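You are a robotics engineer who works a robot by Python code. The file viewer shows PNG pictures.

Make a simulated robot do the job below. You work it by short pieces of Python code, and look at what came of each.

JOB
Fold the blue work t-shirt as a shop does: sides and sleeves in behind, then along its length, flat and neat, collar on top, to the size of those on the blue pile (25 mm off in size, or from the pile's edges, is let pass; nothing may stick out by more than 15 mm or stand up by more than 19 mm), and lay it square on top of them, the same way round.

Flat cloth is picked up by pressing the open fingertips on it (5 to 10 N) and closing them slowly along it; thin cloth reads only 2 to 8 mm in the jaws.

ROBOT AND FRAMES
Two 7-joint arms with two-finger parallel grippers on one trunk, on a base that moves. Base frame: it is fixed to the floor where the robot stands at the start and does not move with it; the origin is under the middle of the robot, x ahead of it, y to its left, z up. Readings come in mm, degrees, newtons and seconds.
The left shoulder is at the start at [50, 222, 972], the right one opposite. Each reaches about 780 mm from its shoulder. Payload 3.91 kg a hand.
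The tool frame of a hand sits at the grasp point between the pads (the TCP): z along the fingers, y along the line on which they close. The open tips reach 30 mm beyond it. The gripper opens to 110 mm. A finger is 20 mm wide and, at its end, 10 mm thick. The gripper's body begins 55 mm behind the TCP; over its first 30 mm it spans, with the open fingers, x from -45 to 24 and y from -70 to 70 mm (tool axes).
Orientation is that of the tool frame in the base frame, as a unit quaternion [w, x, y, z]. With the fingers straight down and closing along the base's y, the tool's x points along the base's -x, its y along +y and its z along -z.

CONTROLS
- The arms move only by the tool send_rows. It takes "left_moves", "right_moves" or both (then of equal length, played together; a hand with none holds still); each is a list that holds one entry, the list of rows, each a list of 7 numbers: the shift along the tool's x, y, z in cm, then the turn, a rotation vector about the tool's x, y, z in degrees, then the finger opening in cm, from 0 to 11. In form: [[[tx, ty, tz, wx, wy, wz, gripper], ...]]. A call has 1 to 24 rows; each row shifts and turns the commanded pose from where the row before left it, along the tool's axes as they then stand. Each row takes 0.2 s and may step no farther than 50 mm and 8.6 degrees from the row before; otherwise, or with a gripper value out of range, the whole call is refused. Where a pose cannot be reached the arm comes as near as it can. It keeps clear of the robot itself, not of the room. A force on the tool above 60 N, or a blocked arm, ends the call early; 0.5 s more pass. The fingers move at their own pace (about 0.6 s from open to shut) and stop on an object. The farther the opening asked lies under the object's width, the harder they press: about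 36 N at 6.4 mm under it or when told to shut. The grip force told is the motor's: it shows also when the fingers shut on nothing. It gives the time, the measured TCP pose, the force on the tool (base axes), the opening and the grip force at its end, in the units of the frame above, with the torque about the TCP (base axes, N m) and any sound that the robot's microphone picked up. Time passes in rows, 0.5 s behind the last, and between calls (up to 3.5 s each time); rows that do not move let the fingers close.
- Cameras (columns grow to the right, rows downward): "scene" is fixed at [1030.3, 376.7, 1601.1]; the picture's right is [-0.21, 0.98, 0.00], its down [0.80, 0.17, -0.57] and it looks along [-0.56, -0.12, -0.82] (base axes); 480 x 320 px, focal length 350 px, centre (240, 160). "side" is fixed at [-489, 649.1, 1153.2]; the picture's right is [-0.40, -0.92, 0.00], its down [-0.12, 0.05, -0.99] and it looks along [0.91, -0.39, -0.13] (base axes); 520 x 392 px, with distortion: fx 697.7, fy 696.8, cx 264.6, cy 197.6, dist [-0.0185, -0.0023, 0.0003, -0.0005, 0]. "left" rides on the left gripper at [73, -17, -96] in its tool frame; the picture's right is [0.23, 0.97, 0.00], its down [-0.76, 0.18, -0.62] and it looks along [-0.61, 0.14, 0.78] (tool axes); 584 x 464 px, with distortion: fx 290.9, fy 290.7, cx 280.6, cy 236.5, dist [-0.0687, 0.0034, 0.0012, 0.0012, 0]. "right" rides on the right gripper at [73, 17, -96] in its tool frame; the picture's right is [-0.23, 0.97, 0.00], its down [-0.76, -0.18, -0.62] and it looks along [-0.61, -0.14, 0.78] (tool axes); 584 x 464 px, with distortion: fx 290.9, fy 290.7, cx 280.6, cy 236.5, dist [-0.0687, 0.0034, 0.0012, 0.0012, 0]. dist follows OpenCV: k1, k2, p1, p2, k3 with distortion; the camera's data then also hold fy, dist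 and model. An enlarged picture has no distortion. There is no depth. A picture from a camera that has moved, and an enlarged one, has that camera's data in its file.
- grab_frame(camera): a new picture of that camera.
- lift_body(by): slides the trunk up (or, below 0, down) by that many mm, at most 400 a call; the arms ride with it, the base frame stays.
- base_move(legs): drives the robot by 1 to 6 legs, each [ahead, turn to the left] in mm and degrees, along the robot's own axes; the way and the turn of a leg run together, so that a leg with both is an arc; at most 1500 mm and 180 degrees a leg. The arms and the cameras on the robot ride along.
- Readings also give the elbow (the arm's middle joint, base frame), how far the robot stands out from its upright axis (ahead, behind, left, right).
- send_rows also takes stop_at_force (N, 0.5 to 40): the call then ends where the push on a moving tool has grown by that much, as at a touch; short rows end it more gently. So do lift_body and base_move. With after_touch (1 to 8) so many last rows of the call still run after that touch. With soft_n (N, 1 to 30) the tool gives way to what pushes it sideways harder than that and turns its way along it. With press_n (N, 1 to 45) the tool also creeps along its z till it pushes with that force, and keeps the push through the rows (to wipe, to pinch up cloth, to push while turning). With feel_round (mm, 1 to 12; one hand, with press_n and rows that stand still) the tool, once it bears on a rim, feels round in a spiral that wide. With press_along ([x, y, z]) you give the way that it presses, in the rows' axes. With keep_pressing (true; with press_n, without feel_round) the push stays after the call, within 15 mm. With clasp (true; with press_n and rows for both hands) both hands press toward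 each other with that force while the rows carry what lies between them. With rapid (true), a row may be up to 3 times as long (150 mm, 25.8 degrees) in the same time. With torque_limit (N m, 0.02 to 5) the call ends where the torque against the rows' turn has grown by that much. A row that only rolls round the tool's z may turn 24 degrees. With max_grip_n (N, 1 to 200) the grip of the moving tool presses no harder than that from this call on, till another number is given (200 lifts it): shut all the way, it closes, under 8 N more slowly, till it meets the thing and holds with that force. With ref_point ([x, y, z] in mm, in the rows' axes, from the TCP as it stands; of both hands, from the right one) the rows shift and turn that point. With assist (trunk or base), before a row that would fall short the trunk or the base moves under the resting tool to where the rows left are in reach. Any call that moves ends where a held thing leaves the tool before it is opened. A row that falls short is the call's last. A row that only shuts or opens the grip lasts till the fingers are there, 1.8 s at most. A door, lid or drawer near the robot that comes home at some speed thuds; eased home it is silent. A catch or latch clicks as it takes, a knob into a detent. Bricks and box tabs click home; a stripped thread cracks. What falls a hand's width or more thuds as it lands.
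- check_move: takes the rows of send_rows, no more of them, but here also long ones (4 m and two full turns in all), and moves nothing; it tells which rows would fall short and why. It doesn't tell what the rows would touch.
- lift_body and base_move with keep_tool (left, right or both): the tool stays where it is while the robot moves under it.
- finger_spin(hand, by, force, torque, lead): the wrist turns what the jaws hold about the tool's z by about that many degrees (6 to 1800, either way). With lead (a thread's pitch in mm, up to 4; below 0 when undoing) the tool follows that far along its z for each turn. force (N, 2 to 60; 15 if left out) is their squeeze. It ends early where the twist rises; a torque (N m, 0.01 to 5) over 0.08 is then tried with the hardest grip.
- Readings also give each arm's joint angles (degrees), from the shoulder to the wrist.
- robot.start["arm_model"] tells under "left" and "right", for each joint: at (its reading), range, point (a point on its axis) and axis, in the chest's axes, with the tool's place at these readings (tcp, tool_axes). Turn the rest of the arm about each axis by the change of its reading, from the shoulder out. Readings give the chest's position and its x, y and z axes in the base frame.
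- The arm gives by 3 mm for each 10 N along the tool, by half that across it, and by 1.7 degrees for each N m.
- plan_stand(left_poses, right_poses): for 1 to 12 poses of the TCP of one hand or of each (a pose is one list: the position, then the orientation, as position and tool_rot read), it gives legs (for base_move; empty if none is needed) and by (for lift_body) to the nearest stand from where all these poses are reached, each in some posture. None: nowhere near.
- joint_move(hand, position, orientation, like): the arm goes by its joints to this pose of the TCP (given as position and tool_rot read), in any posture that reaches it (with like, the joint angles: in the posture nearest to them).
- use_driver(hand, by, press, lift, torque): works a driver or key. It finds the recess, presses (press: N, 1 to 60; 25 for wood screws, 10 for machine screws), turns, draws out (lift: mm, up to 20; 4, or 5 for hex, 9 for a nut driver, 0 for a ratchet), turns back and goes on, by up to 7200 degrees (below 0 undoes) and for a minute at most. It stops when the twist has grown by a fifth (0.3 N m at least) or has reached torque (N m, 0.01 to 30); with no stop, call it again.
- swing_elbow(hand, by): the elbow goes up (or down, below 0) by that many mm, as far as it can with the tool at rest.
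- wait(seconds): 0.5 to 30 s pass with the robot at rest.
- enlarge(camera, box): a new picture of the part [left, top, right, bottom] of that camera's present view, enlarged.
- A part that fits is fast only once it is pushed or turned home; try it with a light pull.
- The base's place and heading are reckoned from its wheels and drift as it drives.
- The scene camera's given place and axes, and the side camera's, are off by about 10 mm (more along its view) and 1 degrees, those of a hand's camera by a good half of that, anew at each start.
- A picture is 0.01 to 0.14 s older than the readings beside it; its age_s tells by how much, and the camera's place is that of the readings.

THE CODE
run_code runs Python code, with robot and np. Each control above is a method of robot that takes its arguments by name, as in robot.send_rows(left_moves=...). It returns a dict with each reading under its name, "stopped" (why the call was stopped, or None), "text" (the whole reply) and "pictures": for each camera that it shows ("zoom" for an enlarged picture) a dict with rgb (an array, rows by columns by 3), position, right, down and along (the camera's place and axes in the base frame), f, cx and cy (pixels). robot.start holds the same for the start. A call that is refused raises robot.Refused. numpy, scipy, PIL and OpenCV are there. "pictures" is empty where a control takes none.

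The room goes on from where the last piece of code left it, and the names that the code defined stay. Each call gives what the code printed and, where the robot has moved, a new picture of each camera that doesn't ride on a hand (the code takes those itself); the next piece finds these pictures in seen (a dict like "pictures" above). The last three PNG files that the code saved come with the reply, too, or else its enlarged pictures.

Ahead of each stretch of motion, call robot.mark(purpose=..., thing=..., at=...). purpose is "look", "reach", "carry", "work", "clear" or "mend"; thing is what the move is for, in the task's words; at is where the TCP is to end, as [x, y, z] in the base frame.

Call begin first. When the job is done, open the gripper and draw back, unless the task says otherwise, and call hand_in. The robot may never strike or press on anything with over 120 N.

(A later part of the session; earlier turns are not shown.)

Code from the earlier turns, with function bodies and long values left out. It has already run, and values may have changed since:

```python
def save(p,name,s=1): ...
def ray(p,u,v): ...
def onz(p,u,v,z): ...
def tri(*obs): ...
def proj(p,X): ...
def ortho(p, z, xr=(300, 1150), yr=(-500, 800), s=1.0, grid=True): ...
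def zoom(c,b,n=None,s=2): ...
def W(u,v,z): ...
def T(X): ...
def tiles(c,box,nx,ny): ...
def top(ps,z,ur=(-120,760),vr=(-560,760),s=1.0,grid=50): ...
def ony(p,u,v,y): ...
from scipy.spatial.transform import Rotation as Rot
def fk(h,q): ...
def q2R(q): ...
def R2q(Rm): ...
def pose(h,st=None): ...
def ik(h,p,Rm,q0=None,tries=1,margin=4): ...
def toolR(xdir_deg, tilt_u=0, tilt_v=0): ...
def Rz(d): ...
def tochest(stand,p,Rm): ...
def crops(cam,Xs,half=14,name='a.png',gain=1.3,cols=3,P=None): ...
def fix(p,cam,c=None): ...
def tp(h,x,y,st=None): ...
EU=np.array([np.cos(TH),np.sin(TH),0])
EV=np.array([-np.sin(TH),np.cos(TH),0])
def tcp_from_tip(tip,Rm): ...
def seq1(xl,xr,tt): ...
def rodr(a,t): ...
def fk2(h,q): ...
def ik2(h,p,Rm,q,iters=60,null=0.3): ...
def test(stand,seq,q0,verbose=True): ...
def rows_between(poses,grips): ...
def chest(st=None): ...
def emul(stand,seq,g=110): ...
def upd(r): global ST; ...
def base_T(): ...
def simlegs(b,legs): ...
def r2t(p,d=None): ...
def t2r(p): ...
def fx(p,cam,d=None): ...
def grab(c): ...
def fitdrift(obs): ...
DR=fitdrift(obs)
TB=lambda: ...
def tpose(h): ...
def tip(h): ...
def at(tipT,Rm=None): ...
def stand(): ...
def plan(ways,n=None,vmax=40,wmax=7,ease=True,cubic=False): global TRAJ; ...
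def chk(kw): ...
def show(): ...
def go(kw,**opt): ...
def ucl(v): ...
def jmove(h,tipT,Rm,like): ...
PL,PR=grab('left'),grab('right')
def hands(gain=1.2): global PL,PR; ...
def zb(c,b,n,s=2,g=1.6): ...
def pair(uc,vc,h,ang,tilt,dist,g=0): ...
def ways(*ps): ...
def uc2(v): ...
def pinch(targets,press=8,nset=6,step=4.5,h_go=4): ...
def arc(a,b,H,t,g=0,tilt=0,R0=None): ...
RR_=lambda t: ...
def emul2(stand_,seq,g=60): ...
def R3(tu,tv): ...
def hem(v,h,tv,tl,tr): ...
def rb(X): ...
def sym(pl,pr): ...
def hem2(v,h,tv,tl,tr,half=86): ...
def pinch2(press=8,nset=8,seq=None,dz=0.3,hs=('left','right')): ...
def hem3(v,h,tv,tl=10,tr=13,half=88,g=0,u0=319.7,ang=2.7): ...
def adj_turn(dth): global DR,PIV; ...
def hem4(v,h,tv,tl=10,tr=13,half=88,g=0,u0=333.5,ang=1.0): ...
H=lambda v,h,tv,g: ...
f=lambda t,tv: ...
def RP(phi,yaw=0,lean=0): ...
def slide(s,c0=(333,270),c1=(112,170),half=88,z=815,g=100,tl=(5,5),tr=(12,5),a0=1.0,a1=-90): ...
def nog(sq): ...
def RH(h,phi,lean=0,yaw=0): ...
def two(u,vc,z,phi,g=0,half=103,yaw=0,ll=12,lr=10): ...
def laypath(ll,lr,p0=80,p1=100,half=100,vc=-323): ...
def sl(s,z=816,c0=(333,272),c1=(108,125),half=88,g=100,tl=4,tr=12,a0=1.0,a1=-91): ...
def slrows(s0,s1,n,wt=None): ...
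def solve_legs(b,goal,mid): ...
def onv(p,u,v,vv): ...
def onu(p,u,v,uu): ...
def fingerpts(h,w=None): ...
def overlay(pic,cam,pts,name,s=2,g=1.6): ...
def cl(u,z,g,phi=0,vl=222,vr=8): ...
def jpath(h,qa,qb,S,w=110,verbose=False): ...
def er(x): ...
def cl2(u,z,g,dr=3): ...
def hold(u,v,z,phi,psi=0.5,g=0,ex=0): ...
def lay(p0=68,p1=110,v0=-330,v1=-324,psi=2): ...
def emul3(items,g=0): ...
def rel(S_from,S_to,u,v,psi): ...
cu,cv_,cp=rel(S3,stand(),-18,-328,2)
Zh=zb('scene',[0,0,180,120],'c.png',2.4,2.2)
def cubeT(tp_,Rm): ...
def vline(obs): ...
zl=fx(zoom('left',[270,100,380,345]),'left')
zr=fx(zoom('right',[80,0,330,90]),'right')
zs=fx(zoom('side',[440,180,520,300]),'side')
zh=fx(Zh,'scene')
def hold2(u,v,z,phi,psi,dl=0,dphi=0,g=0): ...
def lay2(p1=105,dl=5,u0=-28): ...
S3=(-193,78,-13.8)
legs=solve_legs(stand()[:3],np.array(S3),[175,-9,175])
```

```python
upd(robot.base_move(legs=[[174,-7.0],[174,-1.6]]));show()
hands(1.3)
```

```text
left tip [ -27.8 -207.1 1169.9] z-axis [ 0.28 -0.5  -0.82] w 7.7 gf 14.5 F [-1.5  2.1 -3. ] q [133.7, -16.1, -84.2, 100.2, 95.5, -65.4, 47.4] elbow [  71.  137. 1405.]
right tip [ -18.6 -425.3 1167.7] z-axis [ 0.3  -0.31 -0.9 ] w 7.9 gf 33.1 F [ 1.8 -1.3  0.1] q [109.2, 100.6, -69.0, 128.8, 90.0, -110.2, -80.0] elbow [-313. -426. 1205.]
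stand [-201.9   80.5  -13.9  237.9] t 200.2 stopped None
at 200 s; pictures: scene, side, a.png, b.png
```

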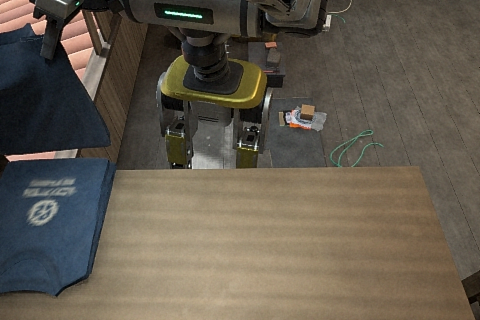

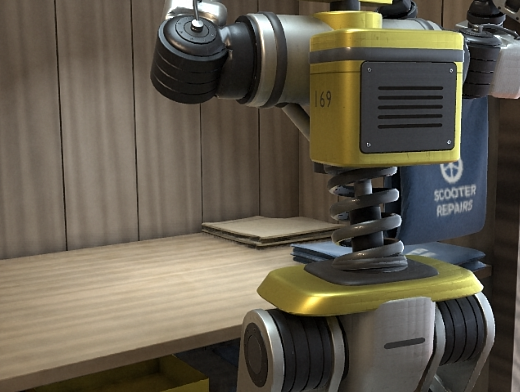

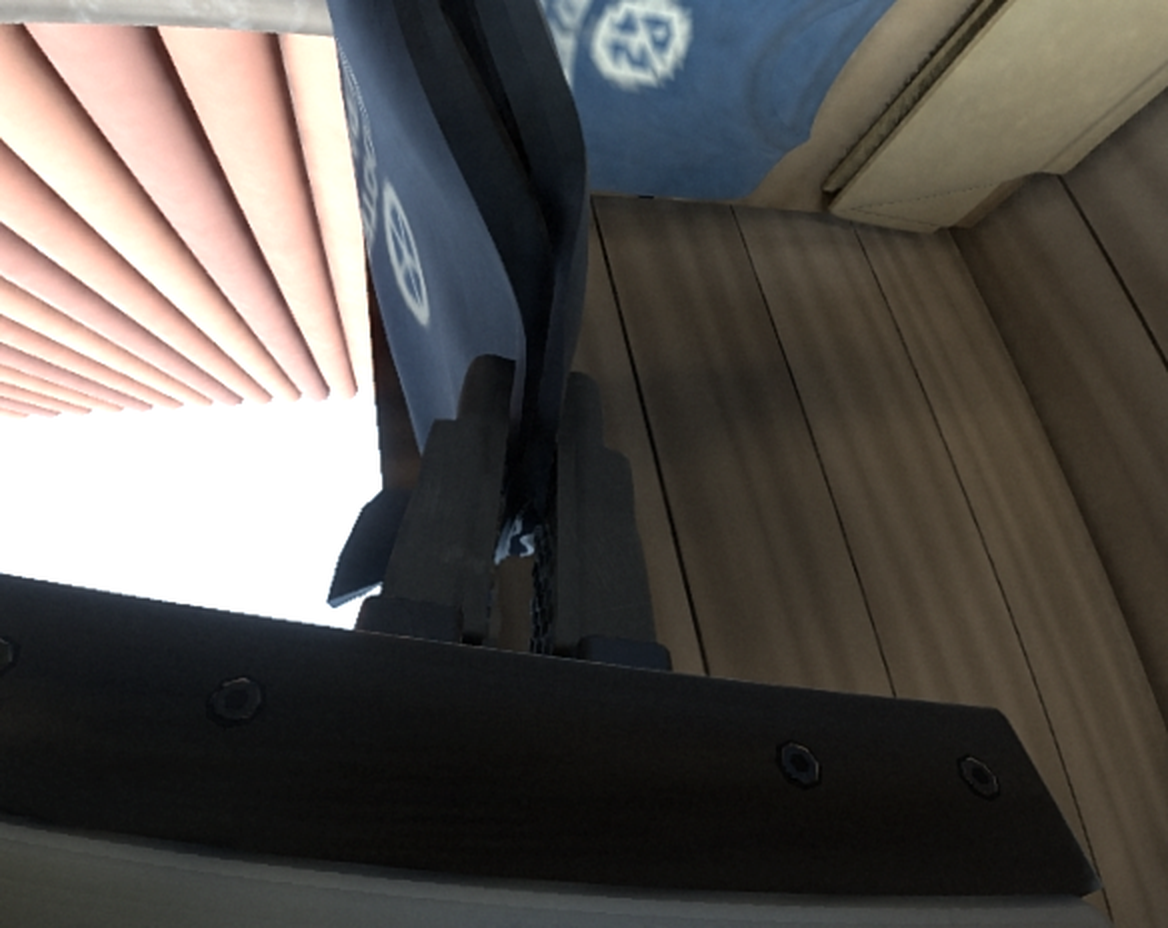

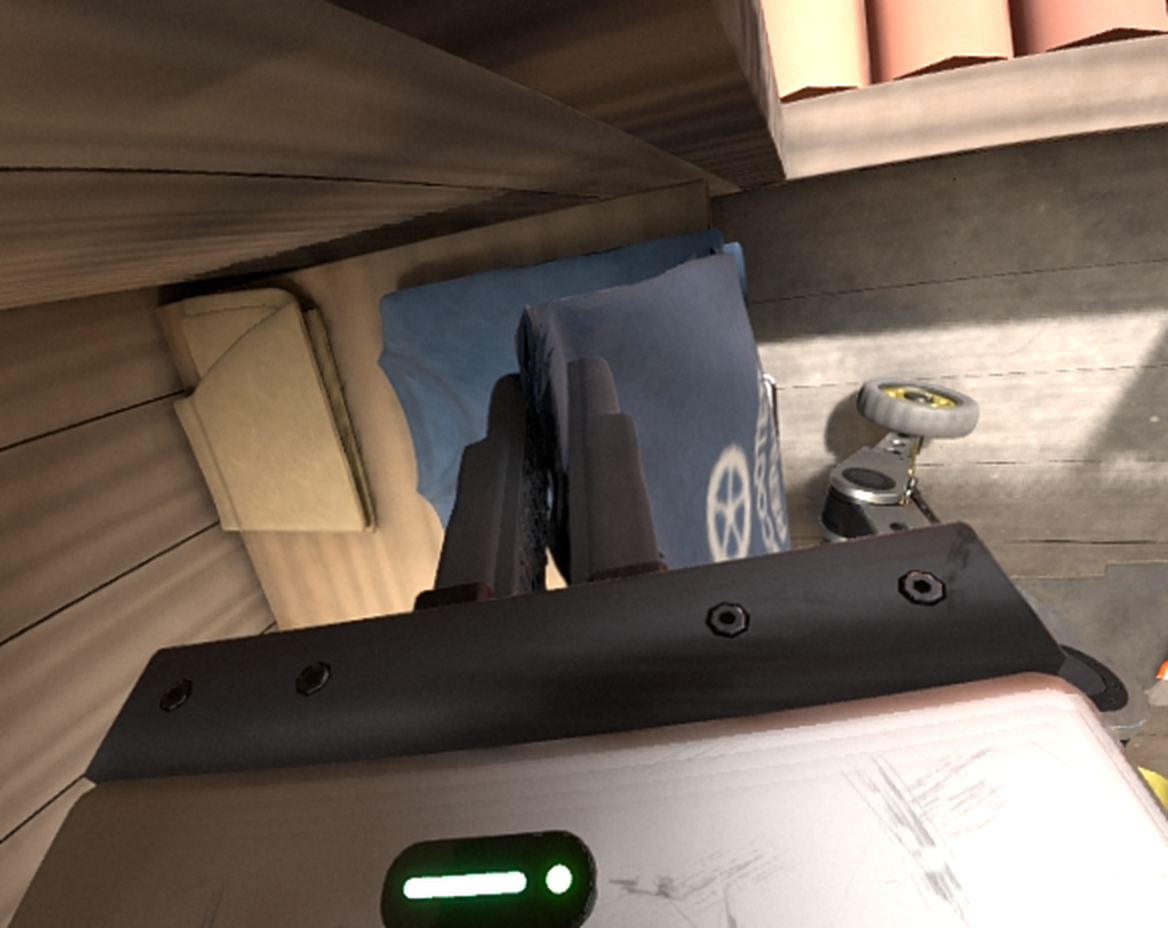

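```python
PRz=zoom('right',[170,60,410,270]);PRf=grab('right');PLf=grab('left')
q=dict(PRz);q['rgb']=np.clip(np.array(PRz['rgb'],float)*1.6,0,255);save(q,'a.png',2)
Rr=fx(PRf,'right')
for n,a,b,z in(('table corner',706,181,798),('table end',300,270,798),('pile near right',720,231,835),('pile far right',384,298,835),('neck R',378,362,830),('neck L',417,490,830)):
    print(n,T(onz(Rr,a/2,b/2,z)).round(1))
Zl=zoom('scene',[0,0,150,100]);overlay(Zl,'scene',fingerpts('left'),'b.png',s=2.4,g=2.5)
Zs=zoom('side',[380,140,520,290]);overlay(Zs,'side',[],'c.png',s=2,g=1.8)
```

```text
table corner [ -11.7 -497.4  798. ]
table end [ 419.7 -502.3  798. ]
pile near right [ -22.9 -458.7  835. ]
pile far right [ 290.1 -456.1  835. ]
neck R [ 322.5 -396.1  830. ]
neck L [ 319.3 -253.1  830. ]
at 202 s; pictures: a.png, b.png, c.png
```

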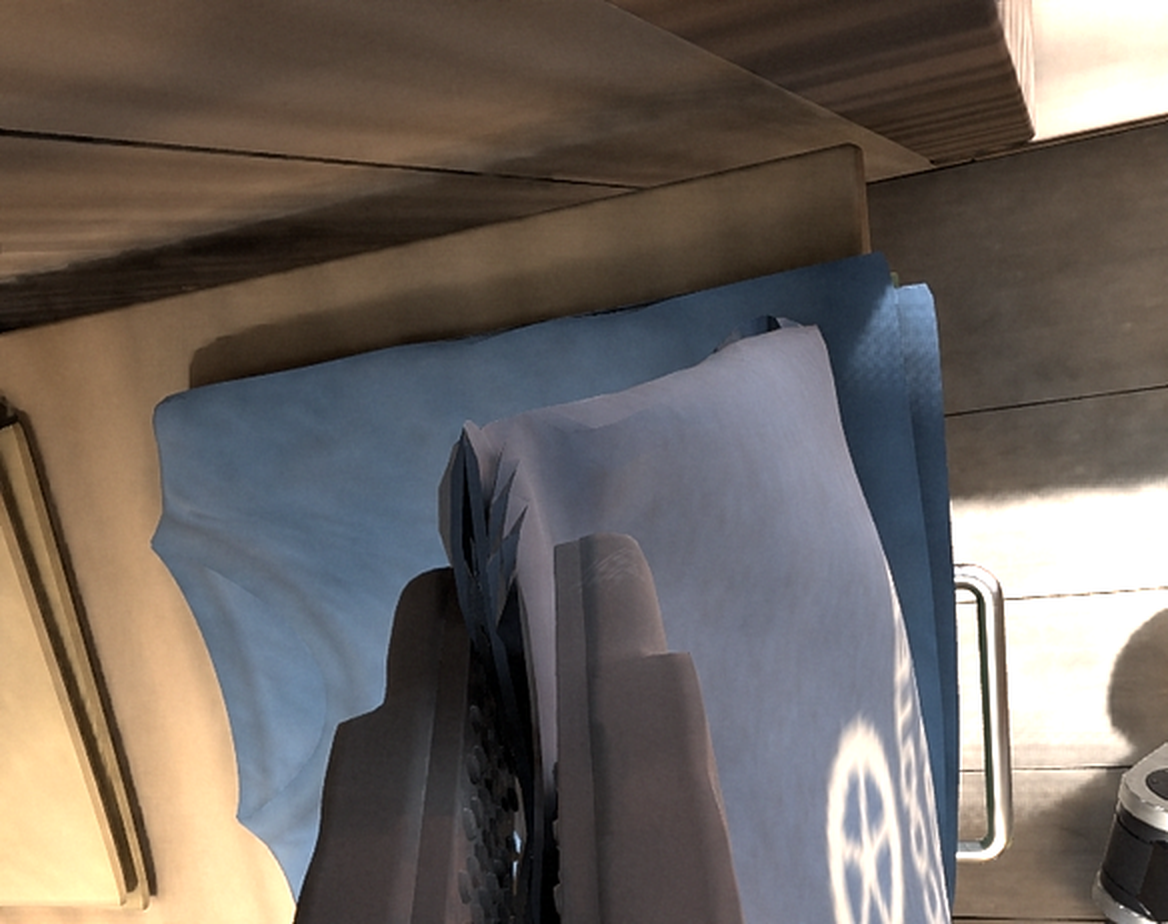

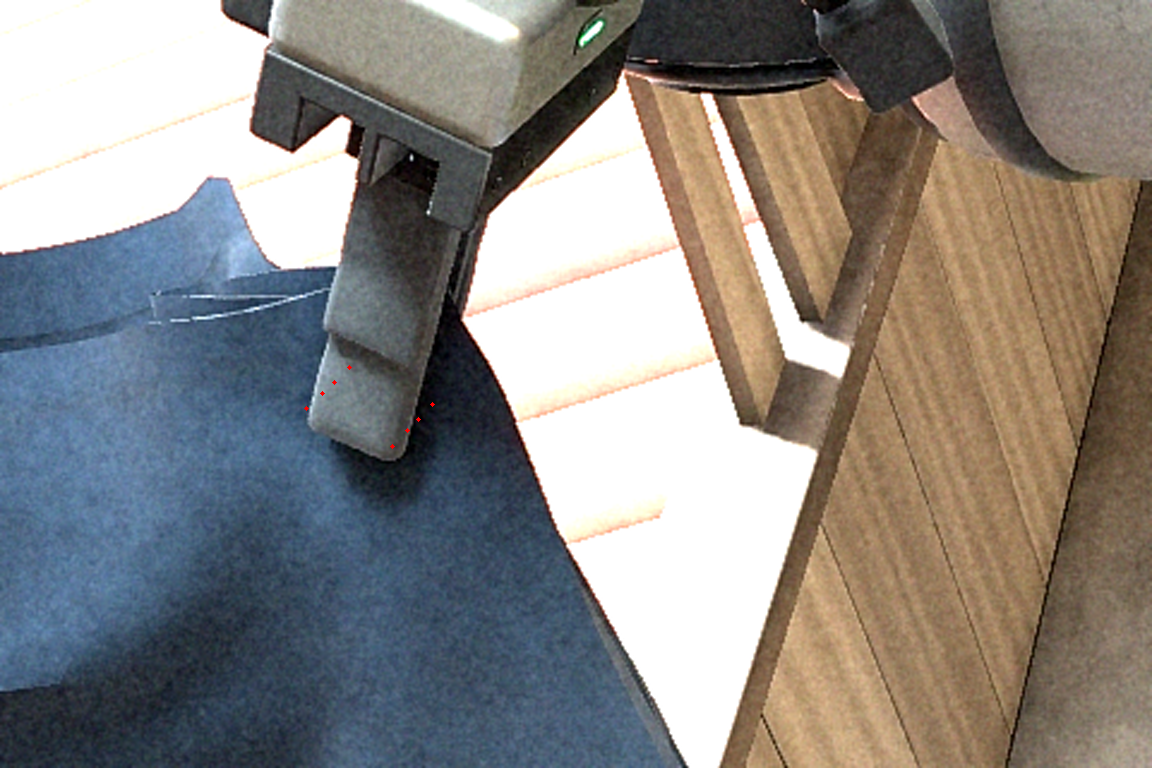

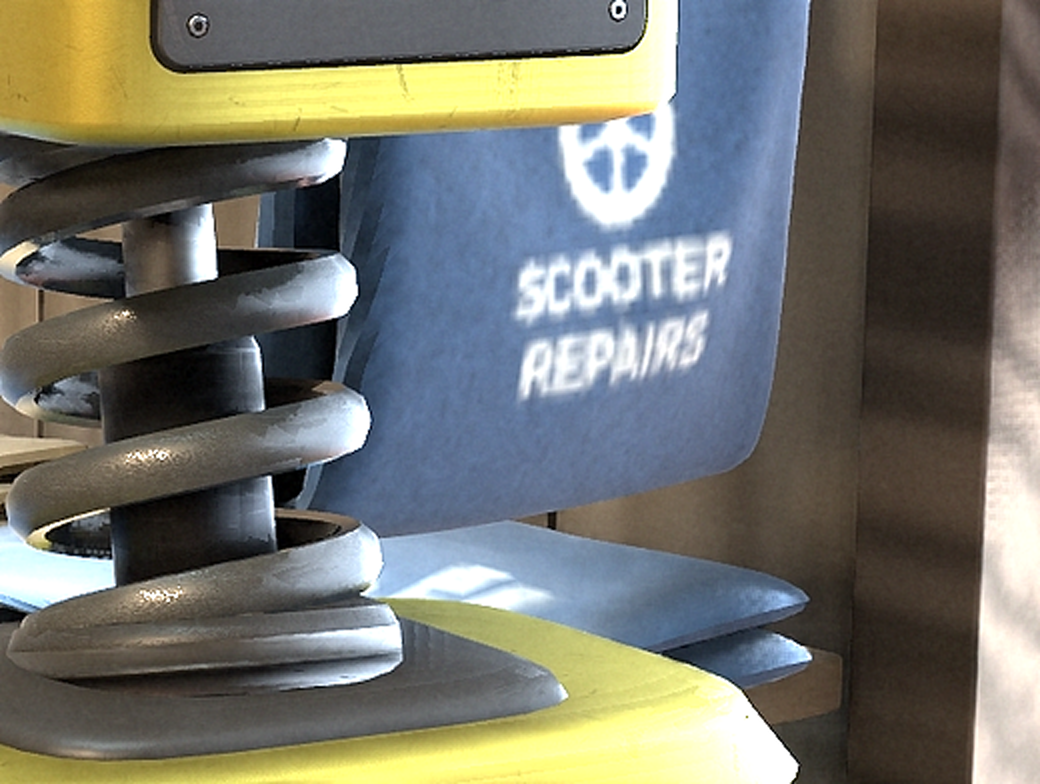

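```python
adj_turn(0.4);DR[:2]+=4*EU[:2]+1*EV[:2];show()
Rr=fx(PRf,'right')
for n,a,b,z in(('table corner',706,181,798),('table end',300,270,798),('pile near right',720,231,835),('pile far right',384,298,835),('neck R',378,362,826),('neck L',417,490,826)):
    print(n,T(onz(Rr,a/2,b/2,z)).round(1))
Za=zb('scene',[0,90,150,190],'a.png',2.4,2.5)
Zs=zb('side',[380,140,520,290],'b.png',2,1.8)
PRz=zb('right',[250,60,440,270],'c.png',2,1.6)
```

```text
left tip [ -21.8 -204.9 1169.9] z-axis [ 0.28 -0.5  -0.82] w 7.7 gf 14.5 F [-1.5  2.1 -3. ] q [133.7, -16.1, -84.2, 100.2, 95.5, -65.4, 47.4] elbow [  75.  140. 1405.]
right tip [ -11.1 -423.  1167.7] z-axis [ 0.3  -0.31 -0.9 ] w 7.9 gf 33.1 F [ 1.8 -1.3  0.1] q [109.2, 100.6, -69.0, 128.8, 90.0, -110.2, -80.0] elbow [-306. -426. 1205.]
stand [-197.9   81.5  -13.5  237.9] t 200.2 stopped None
table corner [  -3.7 -495.1  798. ]
table end [ 427.8 -496.9  798. ]
pile near right [ -15.2 -456.4  835. ]
pile far right [ 297.9 -451.6  835. ]
neck R [ 333.1 -390.9  826. ]
neck L [ 328.9 -246.7  826. ]
at 202 s; pictures: a.png, b.png, c.png
```

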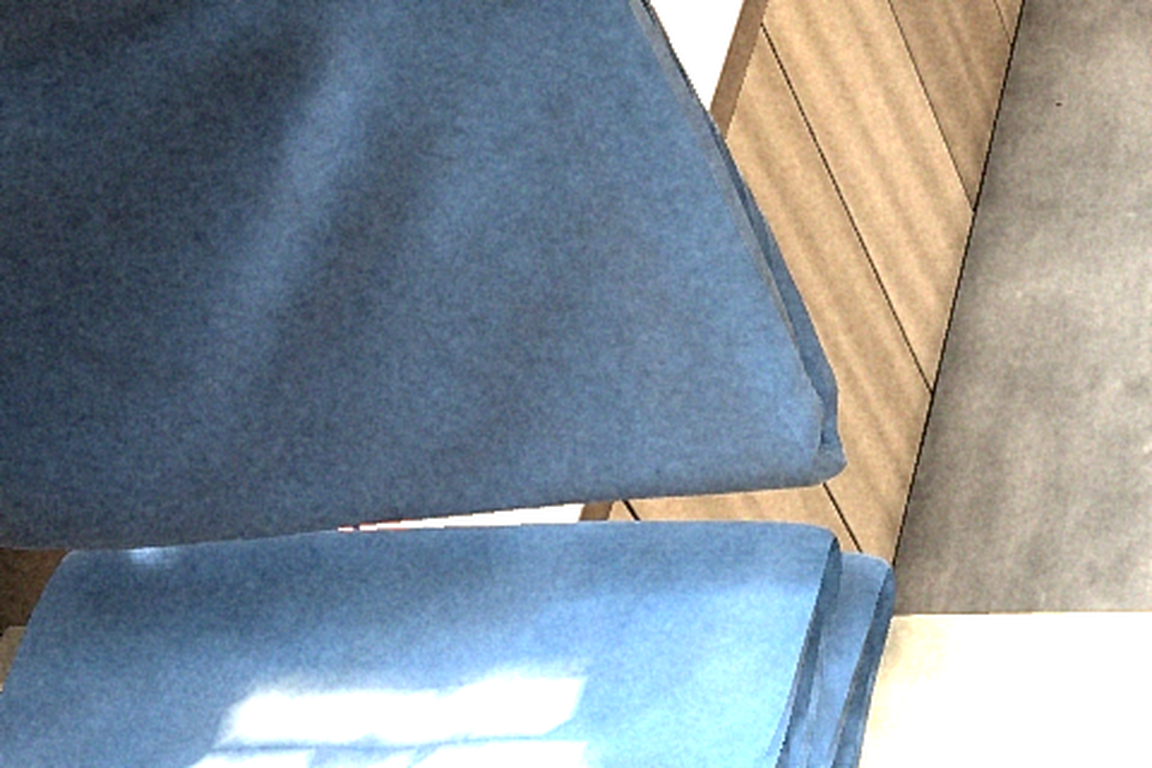

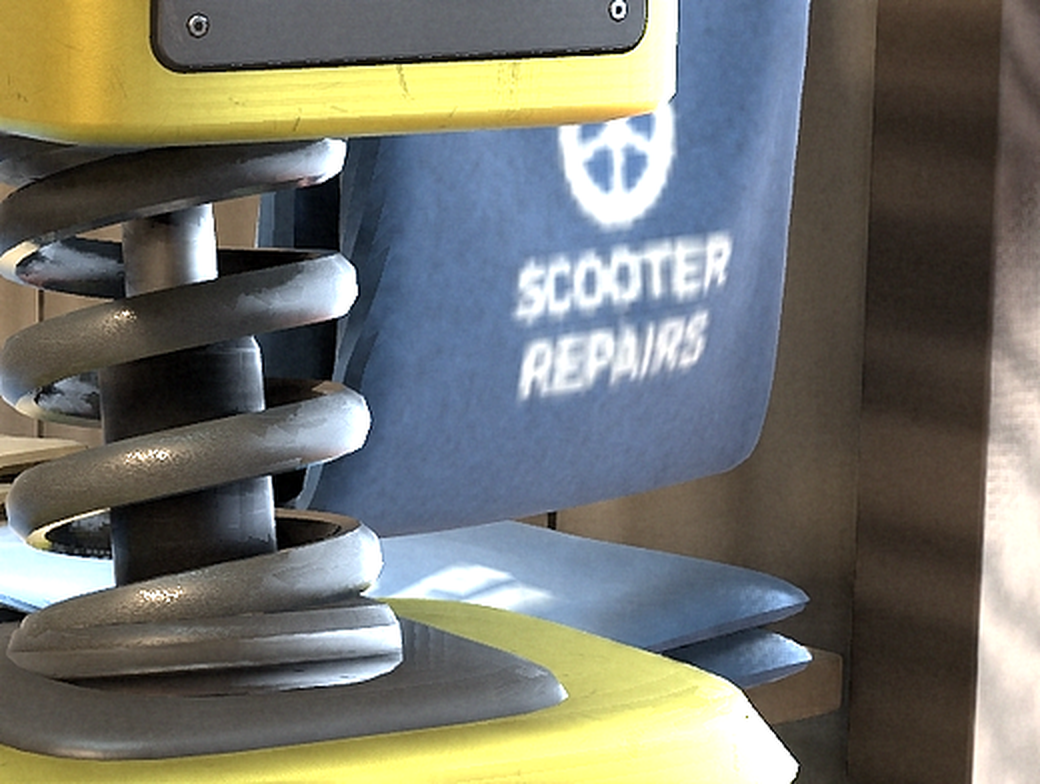

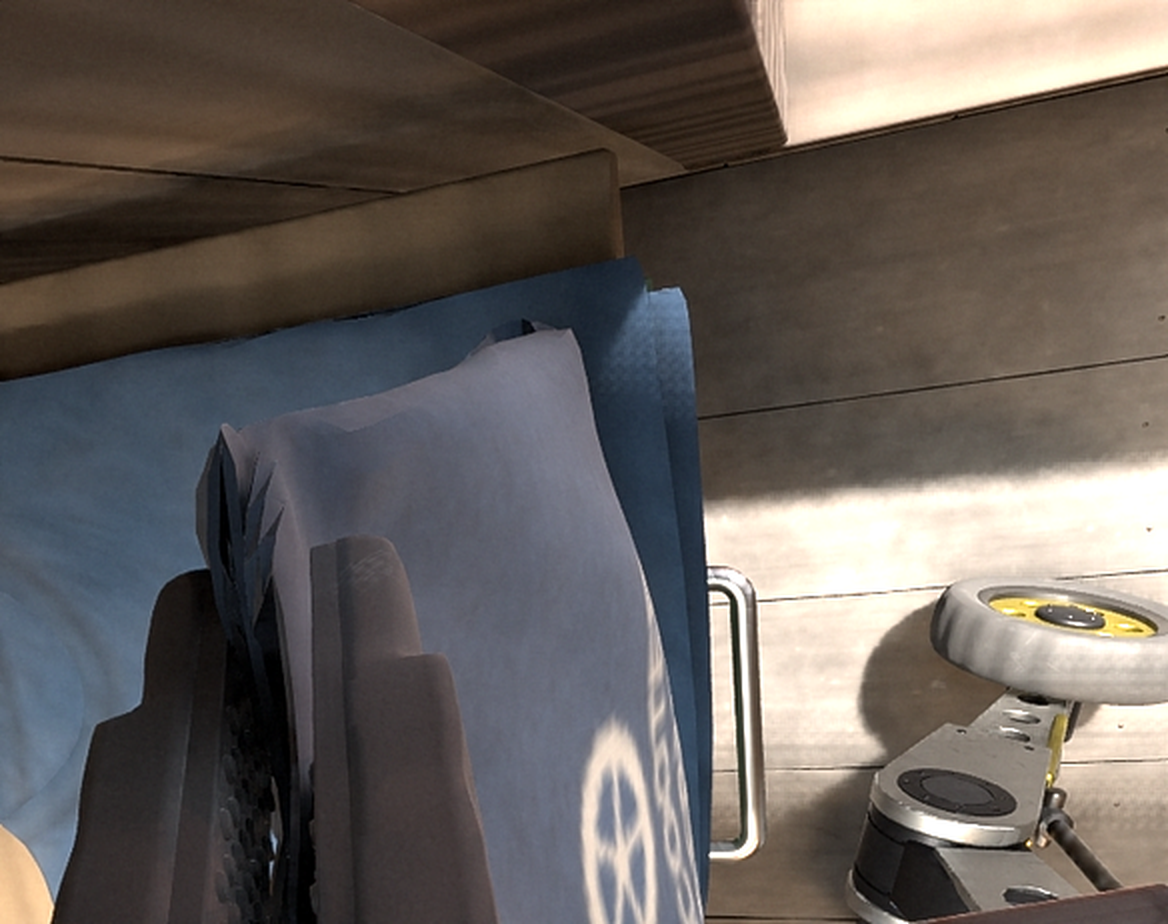

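```python
za,zs,zr=fx(Za,'scene'),fx(Zs,'side'),fx(PRz,'right')
X,e=tri((zs,752/2,450/2),(zr,572/2,330/2));print('right bottom chest side',T(X).round(),e)
X,e=tri((zs,740/2,465/2),(zr,530/2,325/2));print('right bottom',T(X).round(),e)
print('left bottom',T(onz(za,843/2.4,472/2.4,890)).round(),T(onz(za,843/2.4,472/2.4,885)).round(),'right via scene',T(onz(za,20/2.4,548/2.4,885)).round())
print('pile near-left',T(onz(za,835/2.4,530/2.4,833)).round(),'lower',T(onz(za,892/2.4,565/2.4,814)).round(),'near right',T(onz(za,65/2.4,556/2.4,834)).round(), 'table edge',T(onz(za,1000/2.4,613/2.4,798)).round())
print('pile edge mid',T(onz(za,500/2.4,522/2.4,833)).round())
print('trim',vline([(zr,750/2,2/2),(zr,785/2,142/2),(zs,1000/2,60/2),(zs,978/2,700/2)]), vline([(zr,355/2,2/2),(zr,688/2,168/2),(zs,875/2,60/2),(zs,850/2,700/2)]))
c=cubeT(tip('right'),tpose('right')[1]);print('cube',c.min(0).round(),c.max(0).round())
```

```text
right bottom chest side [   1. -439.  891.] [1.9, 1.9]
right bottom [  14. -444.  883.] [0.6, 0.6]
left bottom [   4. -170.  890.] [  -0. -172.  885.] right via scene [  26. -436.  885.]
pile near-left [ -13. -194.  833.] lower [ -11. -179.  814.] near right [  -6. -461.  834.] table edge [  -1. -143.  798.]
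pile edge mid [ -19. -313.  833.]
trim (array([ -59.3, -502.1]), array([-0.7,  0.8,  1.3, -1.4])) (array([   2.8, -507.3]), array([-1. ,  1. ,  0.3, -0.2]))
cube [ -92. -480. 1289.] [ -55. -440. 1333.]
at 202 s; pictures: none, as the robot has not moved
```

```python
A_=[hold2(-31,-326,1140,74,2.2,3.5,-2),hold2(-31,-330,1113,76,2,5,-2),hold2(4,-330,1083,77,2,5,-2),hold2(50,-330,1052,79,2,5,-2),hold2(96,-329,1014,82,2,5,-1)]
B_=[hold2(188,-327,935,93,2,2),hold2(238,-325,886,101,2,0.5),hold2(254,-324,869,104,2)]
kw=plan(ways(*A_),n=15,cubic=True)
print(np.array([(a[0]+b[0])/2 for a,b in zip(TRAJ['left'],TRAJ['right'])]).round().astype(int).tolist())
print([(int(cubeT(*t).min(0)[0]),int(cubeT(*t).max(0)[0]),int(cubeT(*t).min(0)[1])) for t in TRAJ['right']])
print(emul3([(stand(),w) for w in A_+B_]))
t=robot.check_move(**kw)['text'];print(t)
```

```text
left rows 15 max step 18 mm 1.2 deg
right rows 15 max step 18 mm 1.7 deg
[[-20, -317, 1164], [-26, -322, 1153], [-32, -327, 1138], [-33, -329, 1121], [-27, -330, 1106], [-15, -330, 1094], [0, -330, 1085], [15, -330, 1076], [29, -330, 1067], [43, -330, 1058], [55, -330, 1048], [68, -330, 1037], [81, -329, 1027], [91, -329, 1018], [96, -329, 1014]]
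[(-96, -59, -480), (-105, -67, -481), (-112, -74, -481), (-111, -72, -481), (-103, -65, -480), (-90, -52, -480), (-74, -36, -480), (-58, -19, -480), (-42, -4, -479), (-27, 10, -480), (-12, 25, -479), (2, 40, -479), (18, 56, -479), (31, 68, -478), (37, 74, -478)]
every row is in reach
every row is in reach
at 202 s; pictures: scene, side
```

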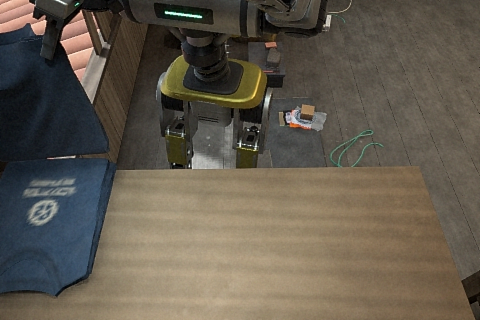

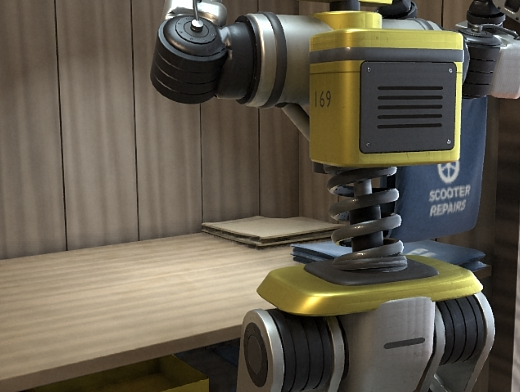

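```python
robot.mark(purpose='carry',thing='folded blue t-shirt onto the blue pile',at=at(B_[-1]['left'][0],B_[-1]['left'][1]))
go(kw)
hands(1.4)
Za=zb('scene',[0,90,160,230],'c.png',2.4,2.3)
```

```text
TEXT ["left joints allow a turn about the tool's z of: [210.0, -160.0]", "right joints allow a turn about the tool's z of: [240.0, -100.0]"]
left tip [  92.4 -220.3 1014. ] z-axis [ 0.14 -0.51 -0.85] w 7.7 gf 14.3 F [-3.3  1.3 -0.9] q [98.7, -8.9, -98.6, 94.9, 73.3, -57.1, 35.3] elbow [ 167.  155. 1251.]
right tip [ 100.  -437.9 1014.5] z-axis [ 0.16 -0.4  -0.9 ] w 7.9 gf 33.4 F [ 1.1 -0.   2. ] q [88.7, 81.8, -87.9, 118.2, 64.9, -91.1, -67.3] elbow [-208. -444. 1209.]
stand [-197.8   81.4  -13.5  238. ] t 206.6 stopped None
at 207 s; pictures: scene, side, a.png, b.png, c.png
```

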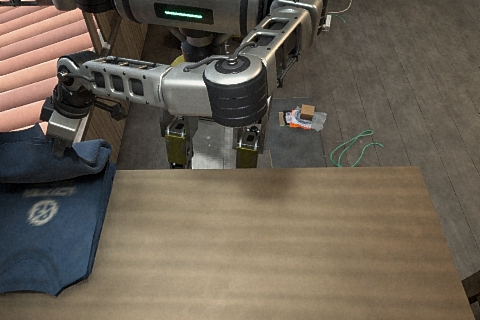

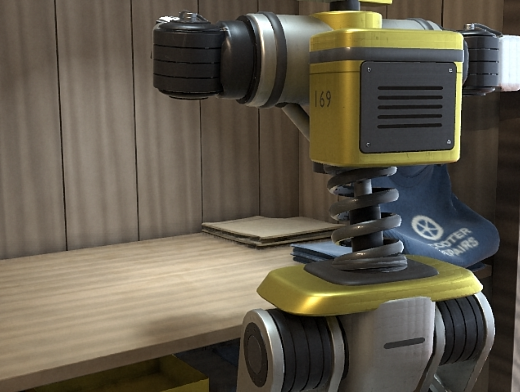

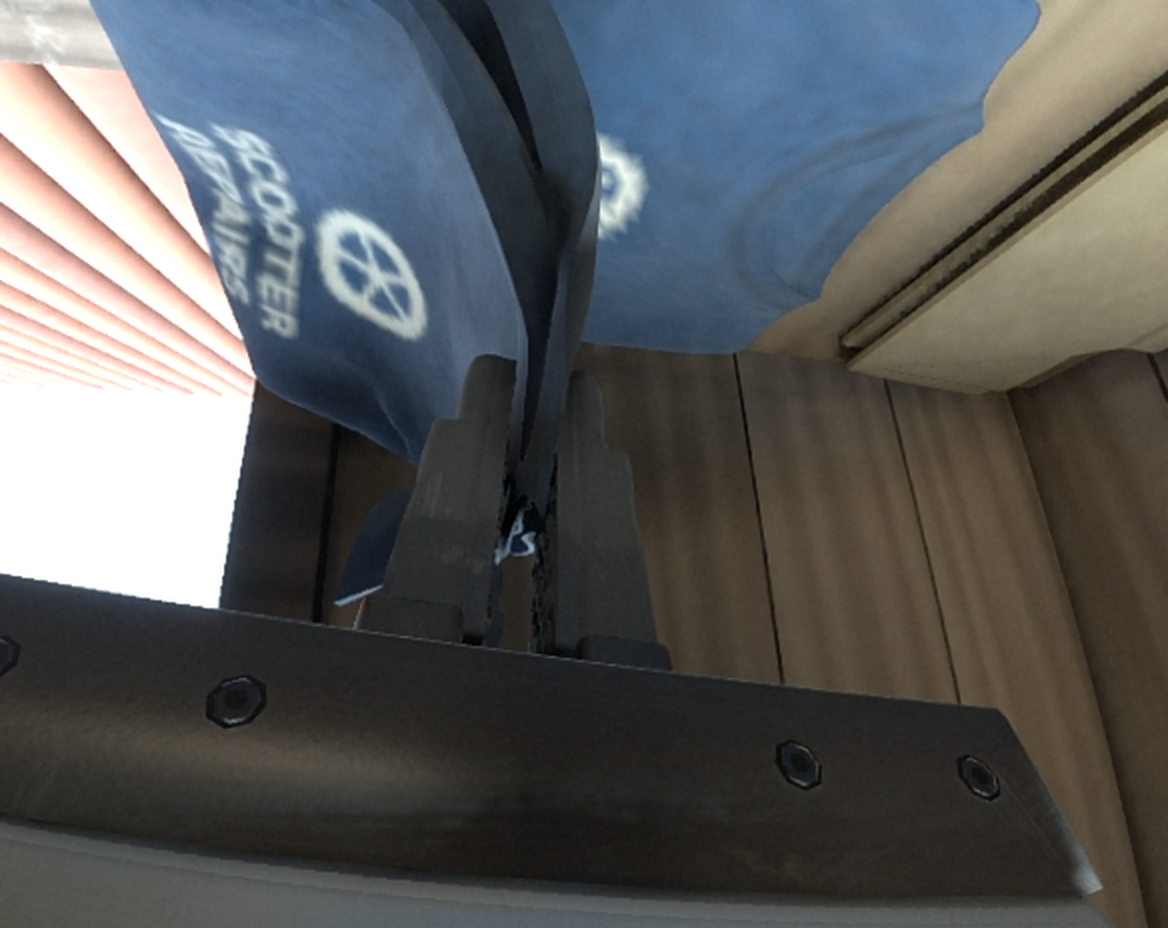

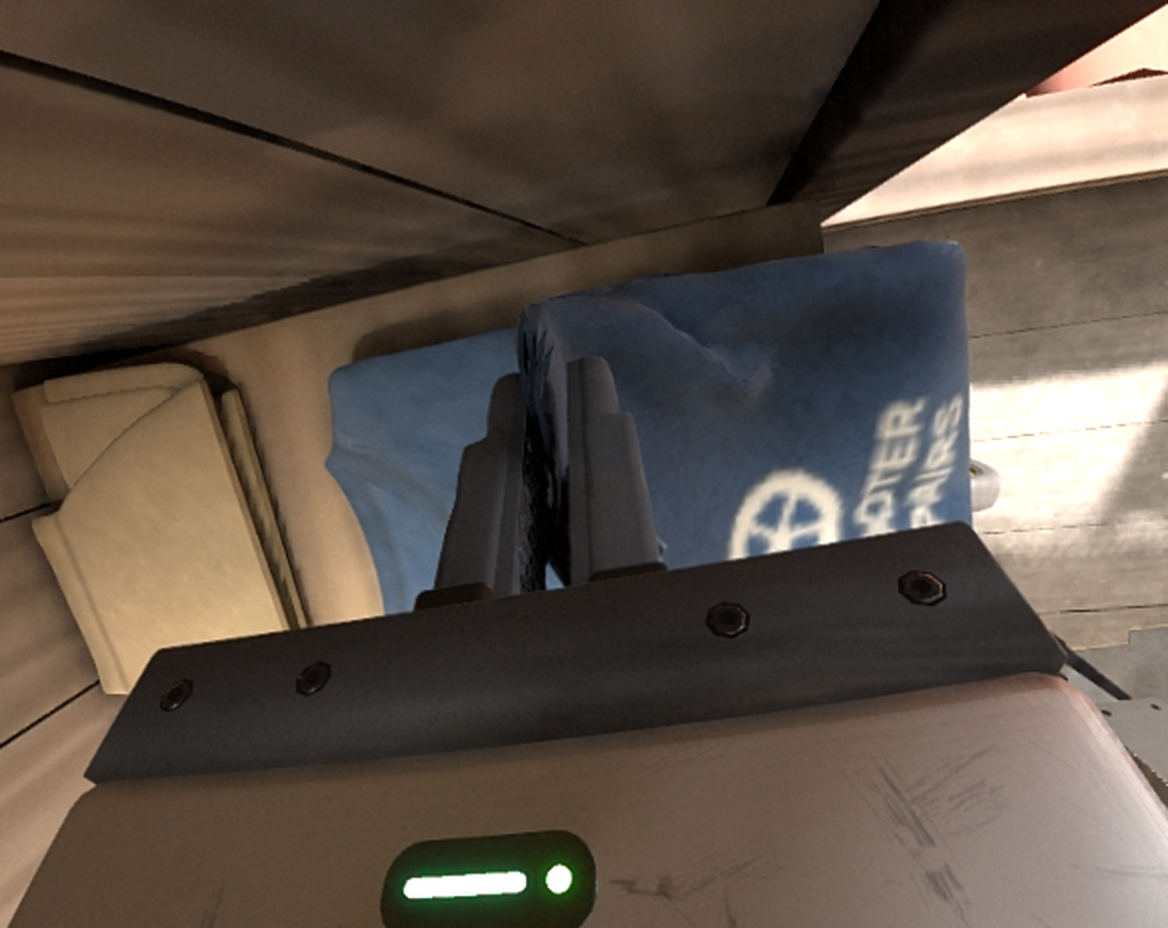

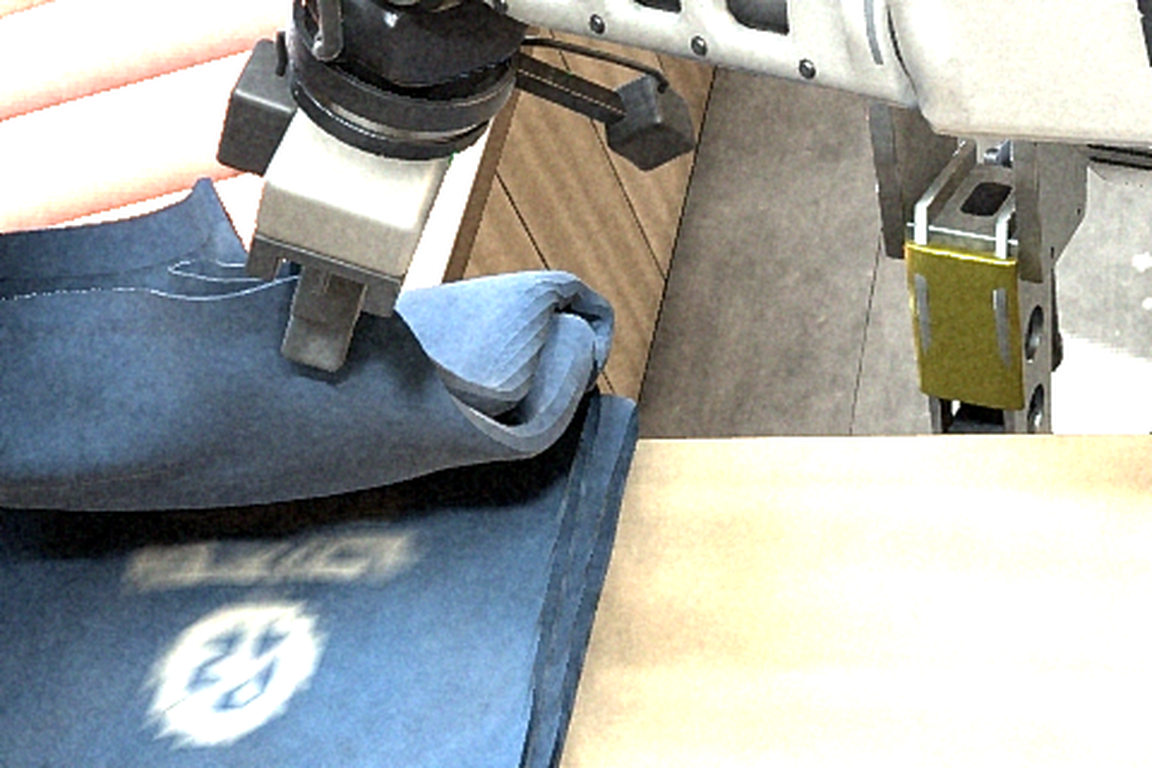

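```python
Zs=zb('side',[400,170,520,300],'a.png',2,2.2)
Rr=fx(PR,'right');za=fx(Za,'scene');zs=fx(Zs,'side');L=fx(PL,'left')
for z in(845,860,875):
    print(z,'R corner',T(onz(Rr,962/2,248/2,z)).round(),'R fold',T(onz(Rr,970/2,480/2,z)).round(),'R side',T(onz(Rr,800/2,257/2,z)).round(),'L corner',T(onz(za,613/2.4,318/2.4,z)).round(),'L side',T(onz(za,575/2.4,410/2.4,z)).round())
X,e=tri((Rr,962/2,250/2),(L,256/2,378/2));print(T(X).round(),e)
print('table corner',T(onz(Rr,820/2,203/2,798)).round(1),'far right',T(onz(Rr,331/2,374/2,835)).round(1))
for n,a,b in(('neck R',(326,464),(818,298)),('far right',(331,374),(745,350))):
    X,e=tri((Rr,a[0]/2,a[1]/2),(L,b[0]/2,b[1]/2));print(n,T(X).round(),e)
print('neck L',T(onz(L,983/2,132/2,830)).round())
```

```text
845 R corner [ -56. -458.  845.] R fold [ -57. -343.  845.] R side [  16. -466.  845.] L corner [ -41. -188.  845.] L side [  13. -195.  845.]
860 R corner [ -51. -458.  860.] R fold [ -52. -349.  860.] R side [  18. -466.  860.] L corner [ -30. -181.  860.] L side [  24. -188.  860.]
875 R corner [ -45. -458.  875.] R fold [ -46. -354.  875.] R side [  20. -466.  875.] L corner [ -19. -174.  875.] L side [  34. -181.  875.]
[ -42. -457.  888.] [2.0, 2.0]
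table corner [  -3.2 -494.1  798. ] far right [ 301.1 -453.   835. ]
neck R [ 336. -392.  821.] [0.1, 0.1]
far right [ 307. -453.  830.] [2.3, 2.3]
neck L [ 325. -241.  830.]
at 207 s; pictures: a.png
```

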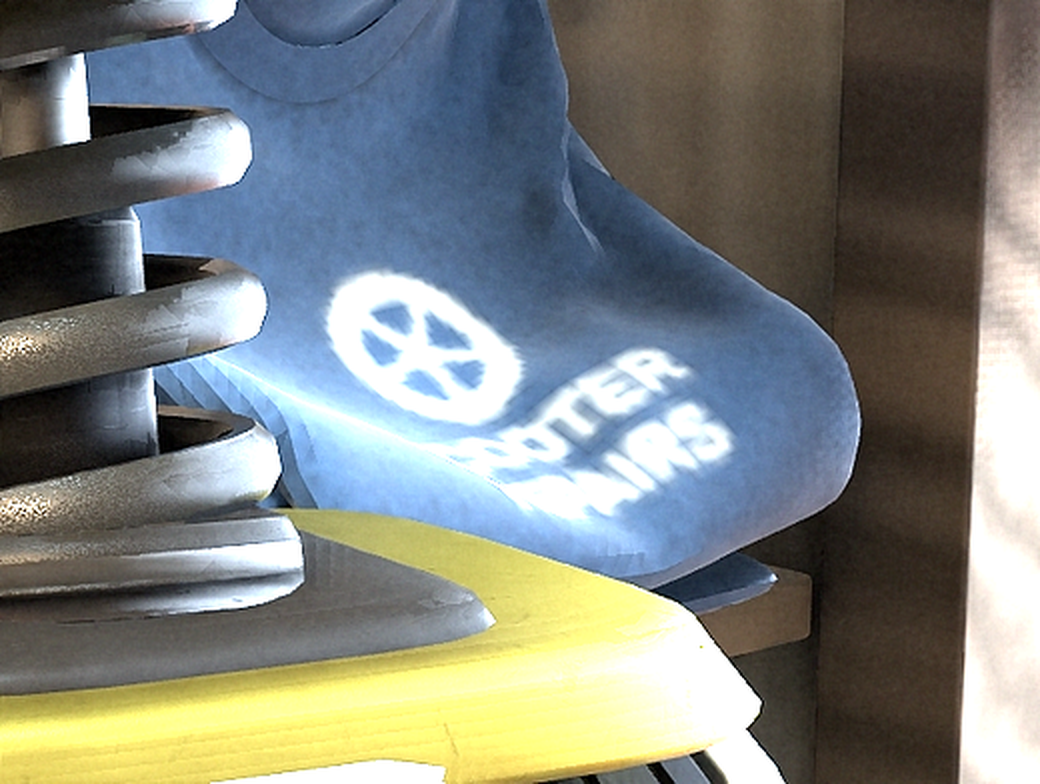

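```python
B_=[hold2(182,-327,938,92,2,2.5),hold2(232,-325,886,100,2,0.5),hold2(255,-324,864,104,2)]
kw=plan(ways(*B_),n=14,cubic=True)
print([(int(cubeT(*t).min(0)[0]),int(cubeT(*t).min(0)[1])) for t in TRAJ['right']])
t=robot.check_move(**kw)['text'];print(t)
if 'every row' in t:
    go(kw)
    hands(1.4)
    Za=zb('scene',[0,130,180,320],'c.png',2.4,2.3)
```

```text
left rows 14 max step 18 mm 2.1 deg
right rows 14 max step 18 mm 2.1 deg
[(44, -478), (59, -479), (77, -480), (96, -480), (114, -481), (132, -482), (150, -482), (168, -483), (185, -484), (203, -484), (221, -485), (238, -485), (253, -485), (260, -485)]
every row is in reach
TEXT ["left joints allow a turn about the tool's z of: [140.0, -210.0]", "right joints allow a turn about the tool's z of: [270.0, -70.0]"]
left tip [ 249.9 -215.3  864.5] z-axis [-0.19 -0.52 -0.84] w 8.2 gf 15.9 F [-4.2  1.2  0.2] q [70.5, -13.8, -88.9, 33.1, 103.7, -57.4, -33.8] elbow [ 142.  135. 1116.]
right tip [ 258.6 -432.9  864.6] z-axis [-0.22 -0.33 -0.92] w 7.9 gf 32.9 F [-1.6 -0.3  1.1] q [77.3, 26.8, -96.9, 36.0, 73.6, -85.5, -94.0] elbow [  32. -322. 1148.]
stand [-198.    81.6  -13.5  238.5] t 209.9 stopped None
at 211 s; pictures: scene, side, a.png, b.png, c.png
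```

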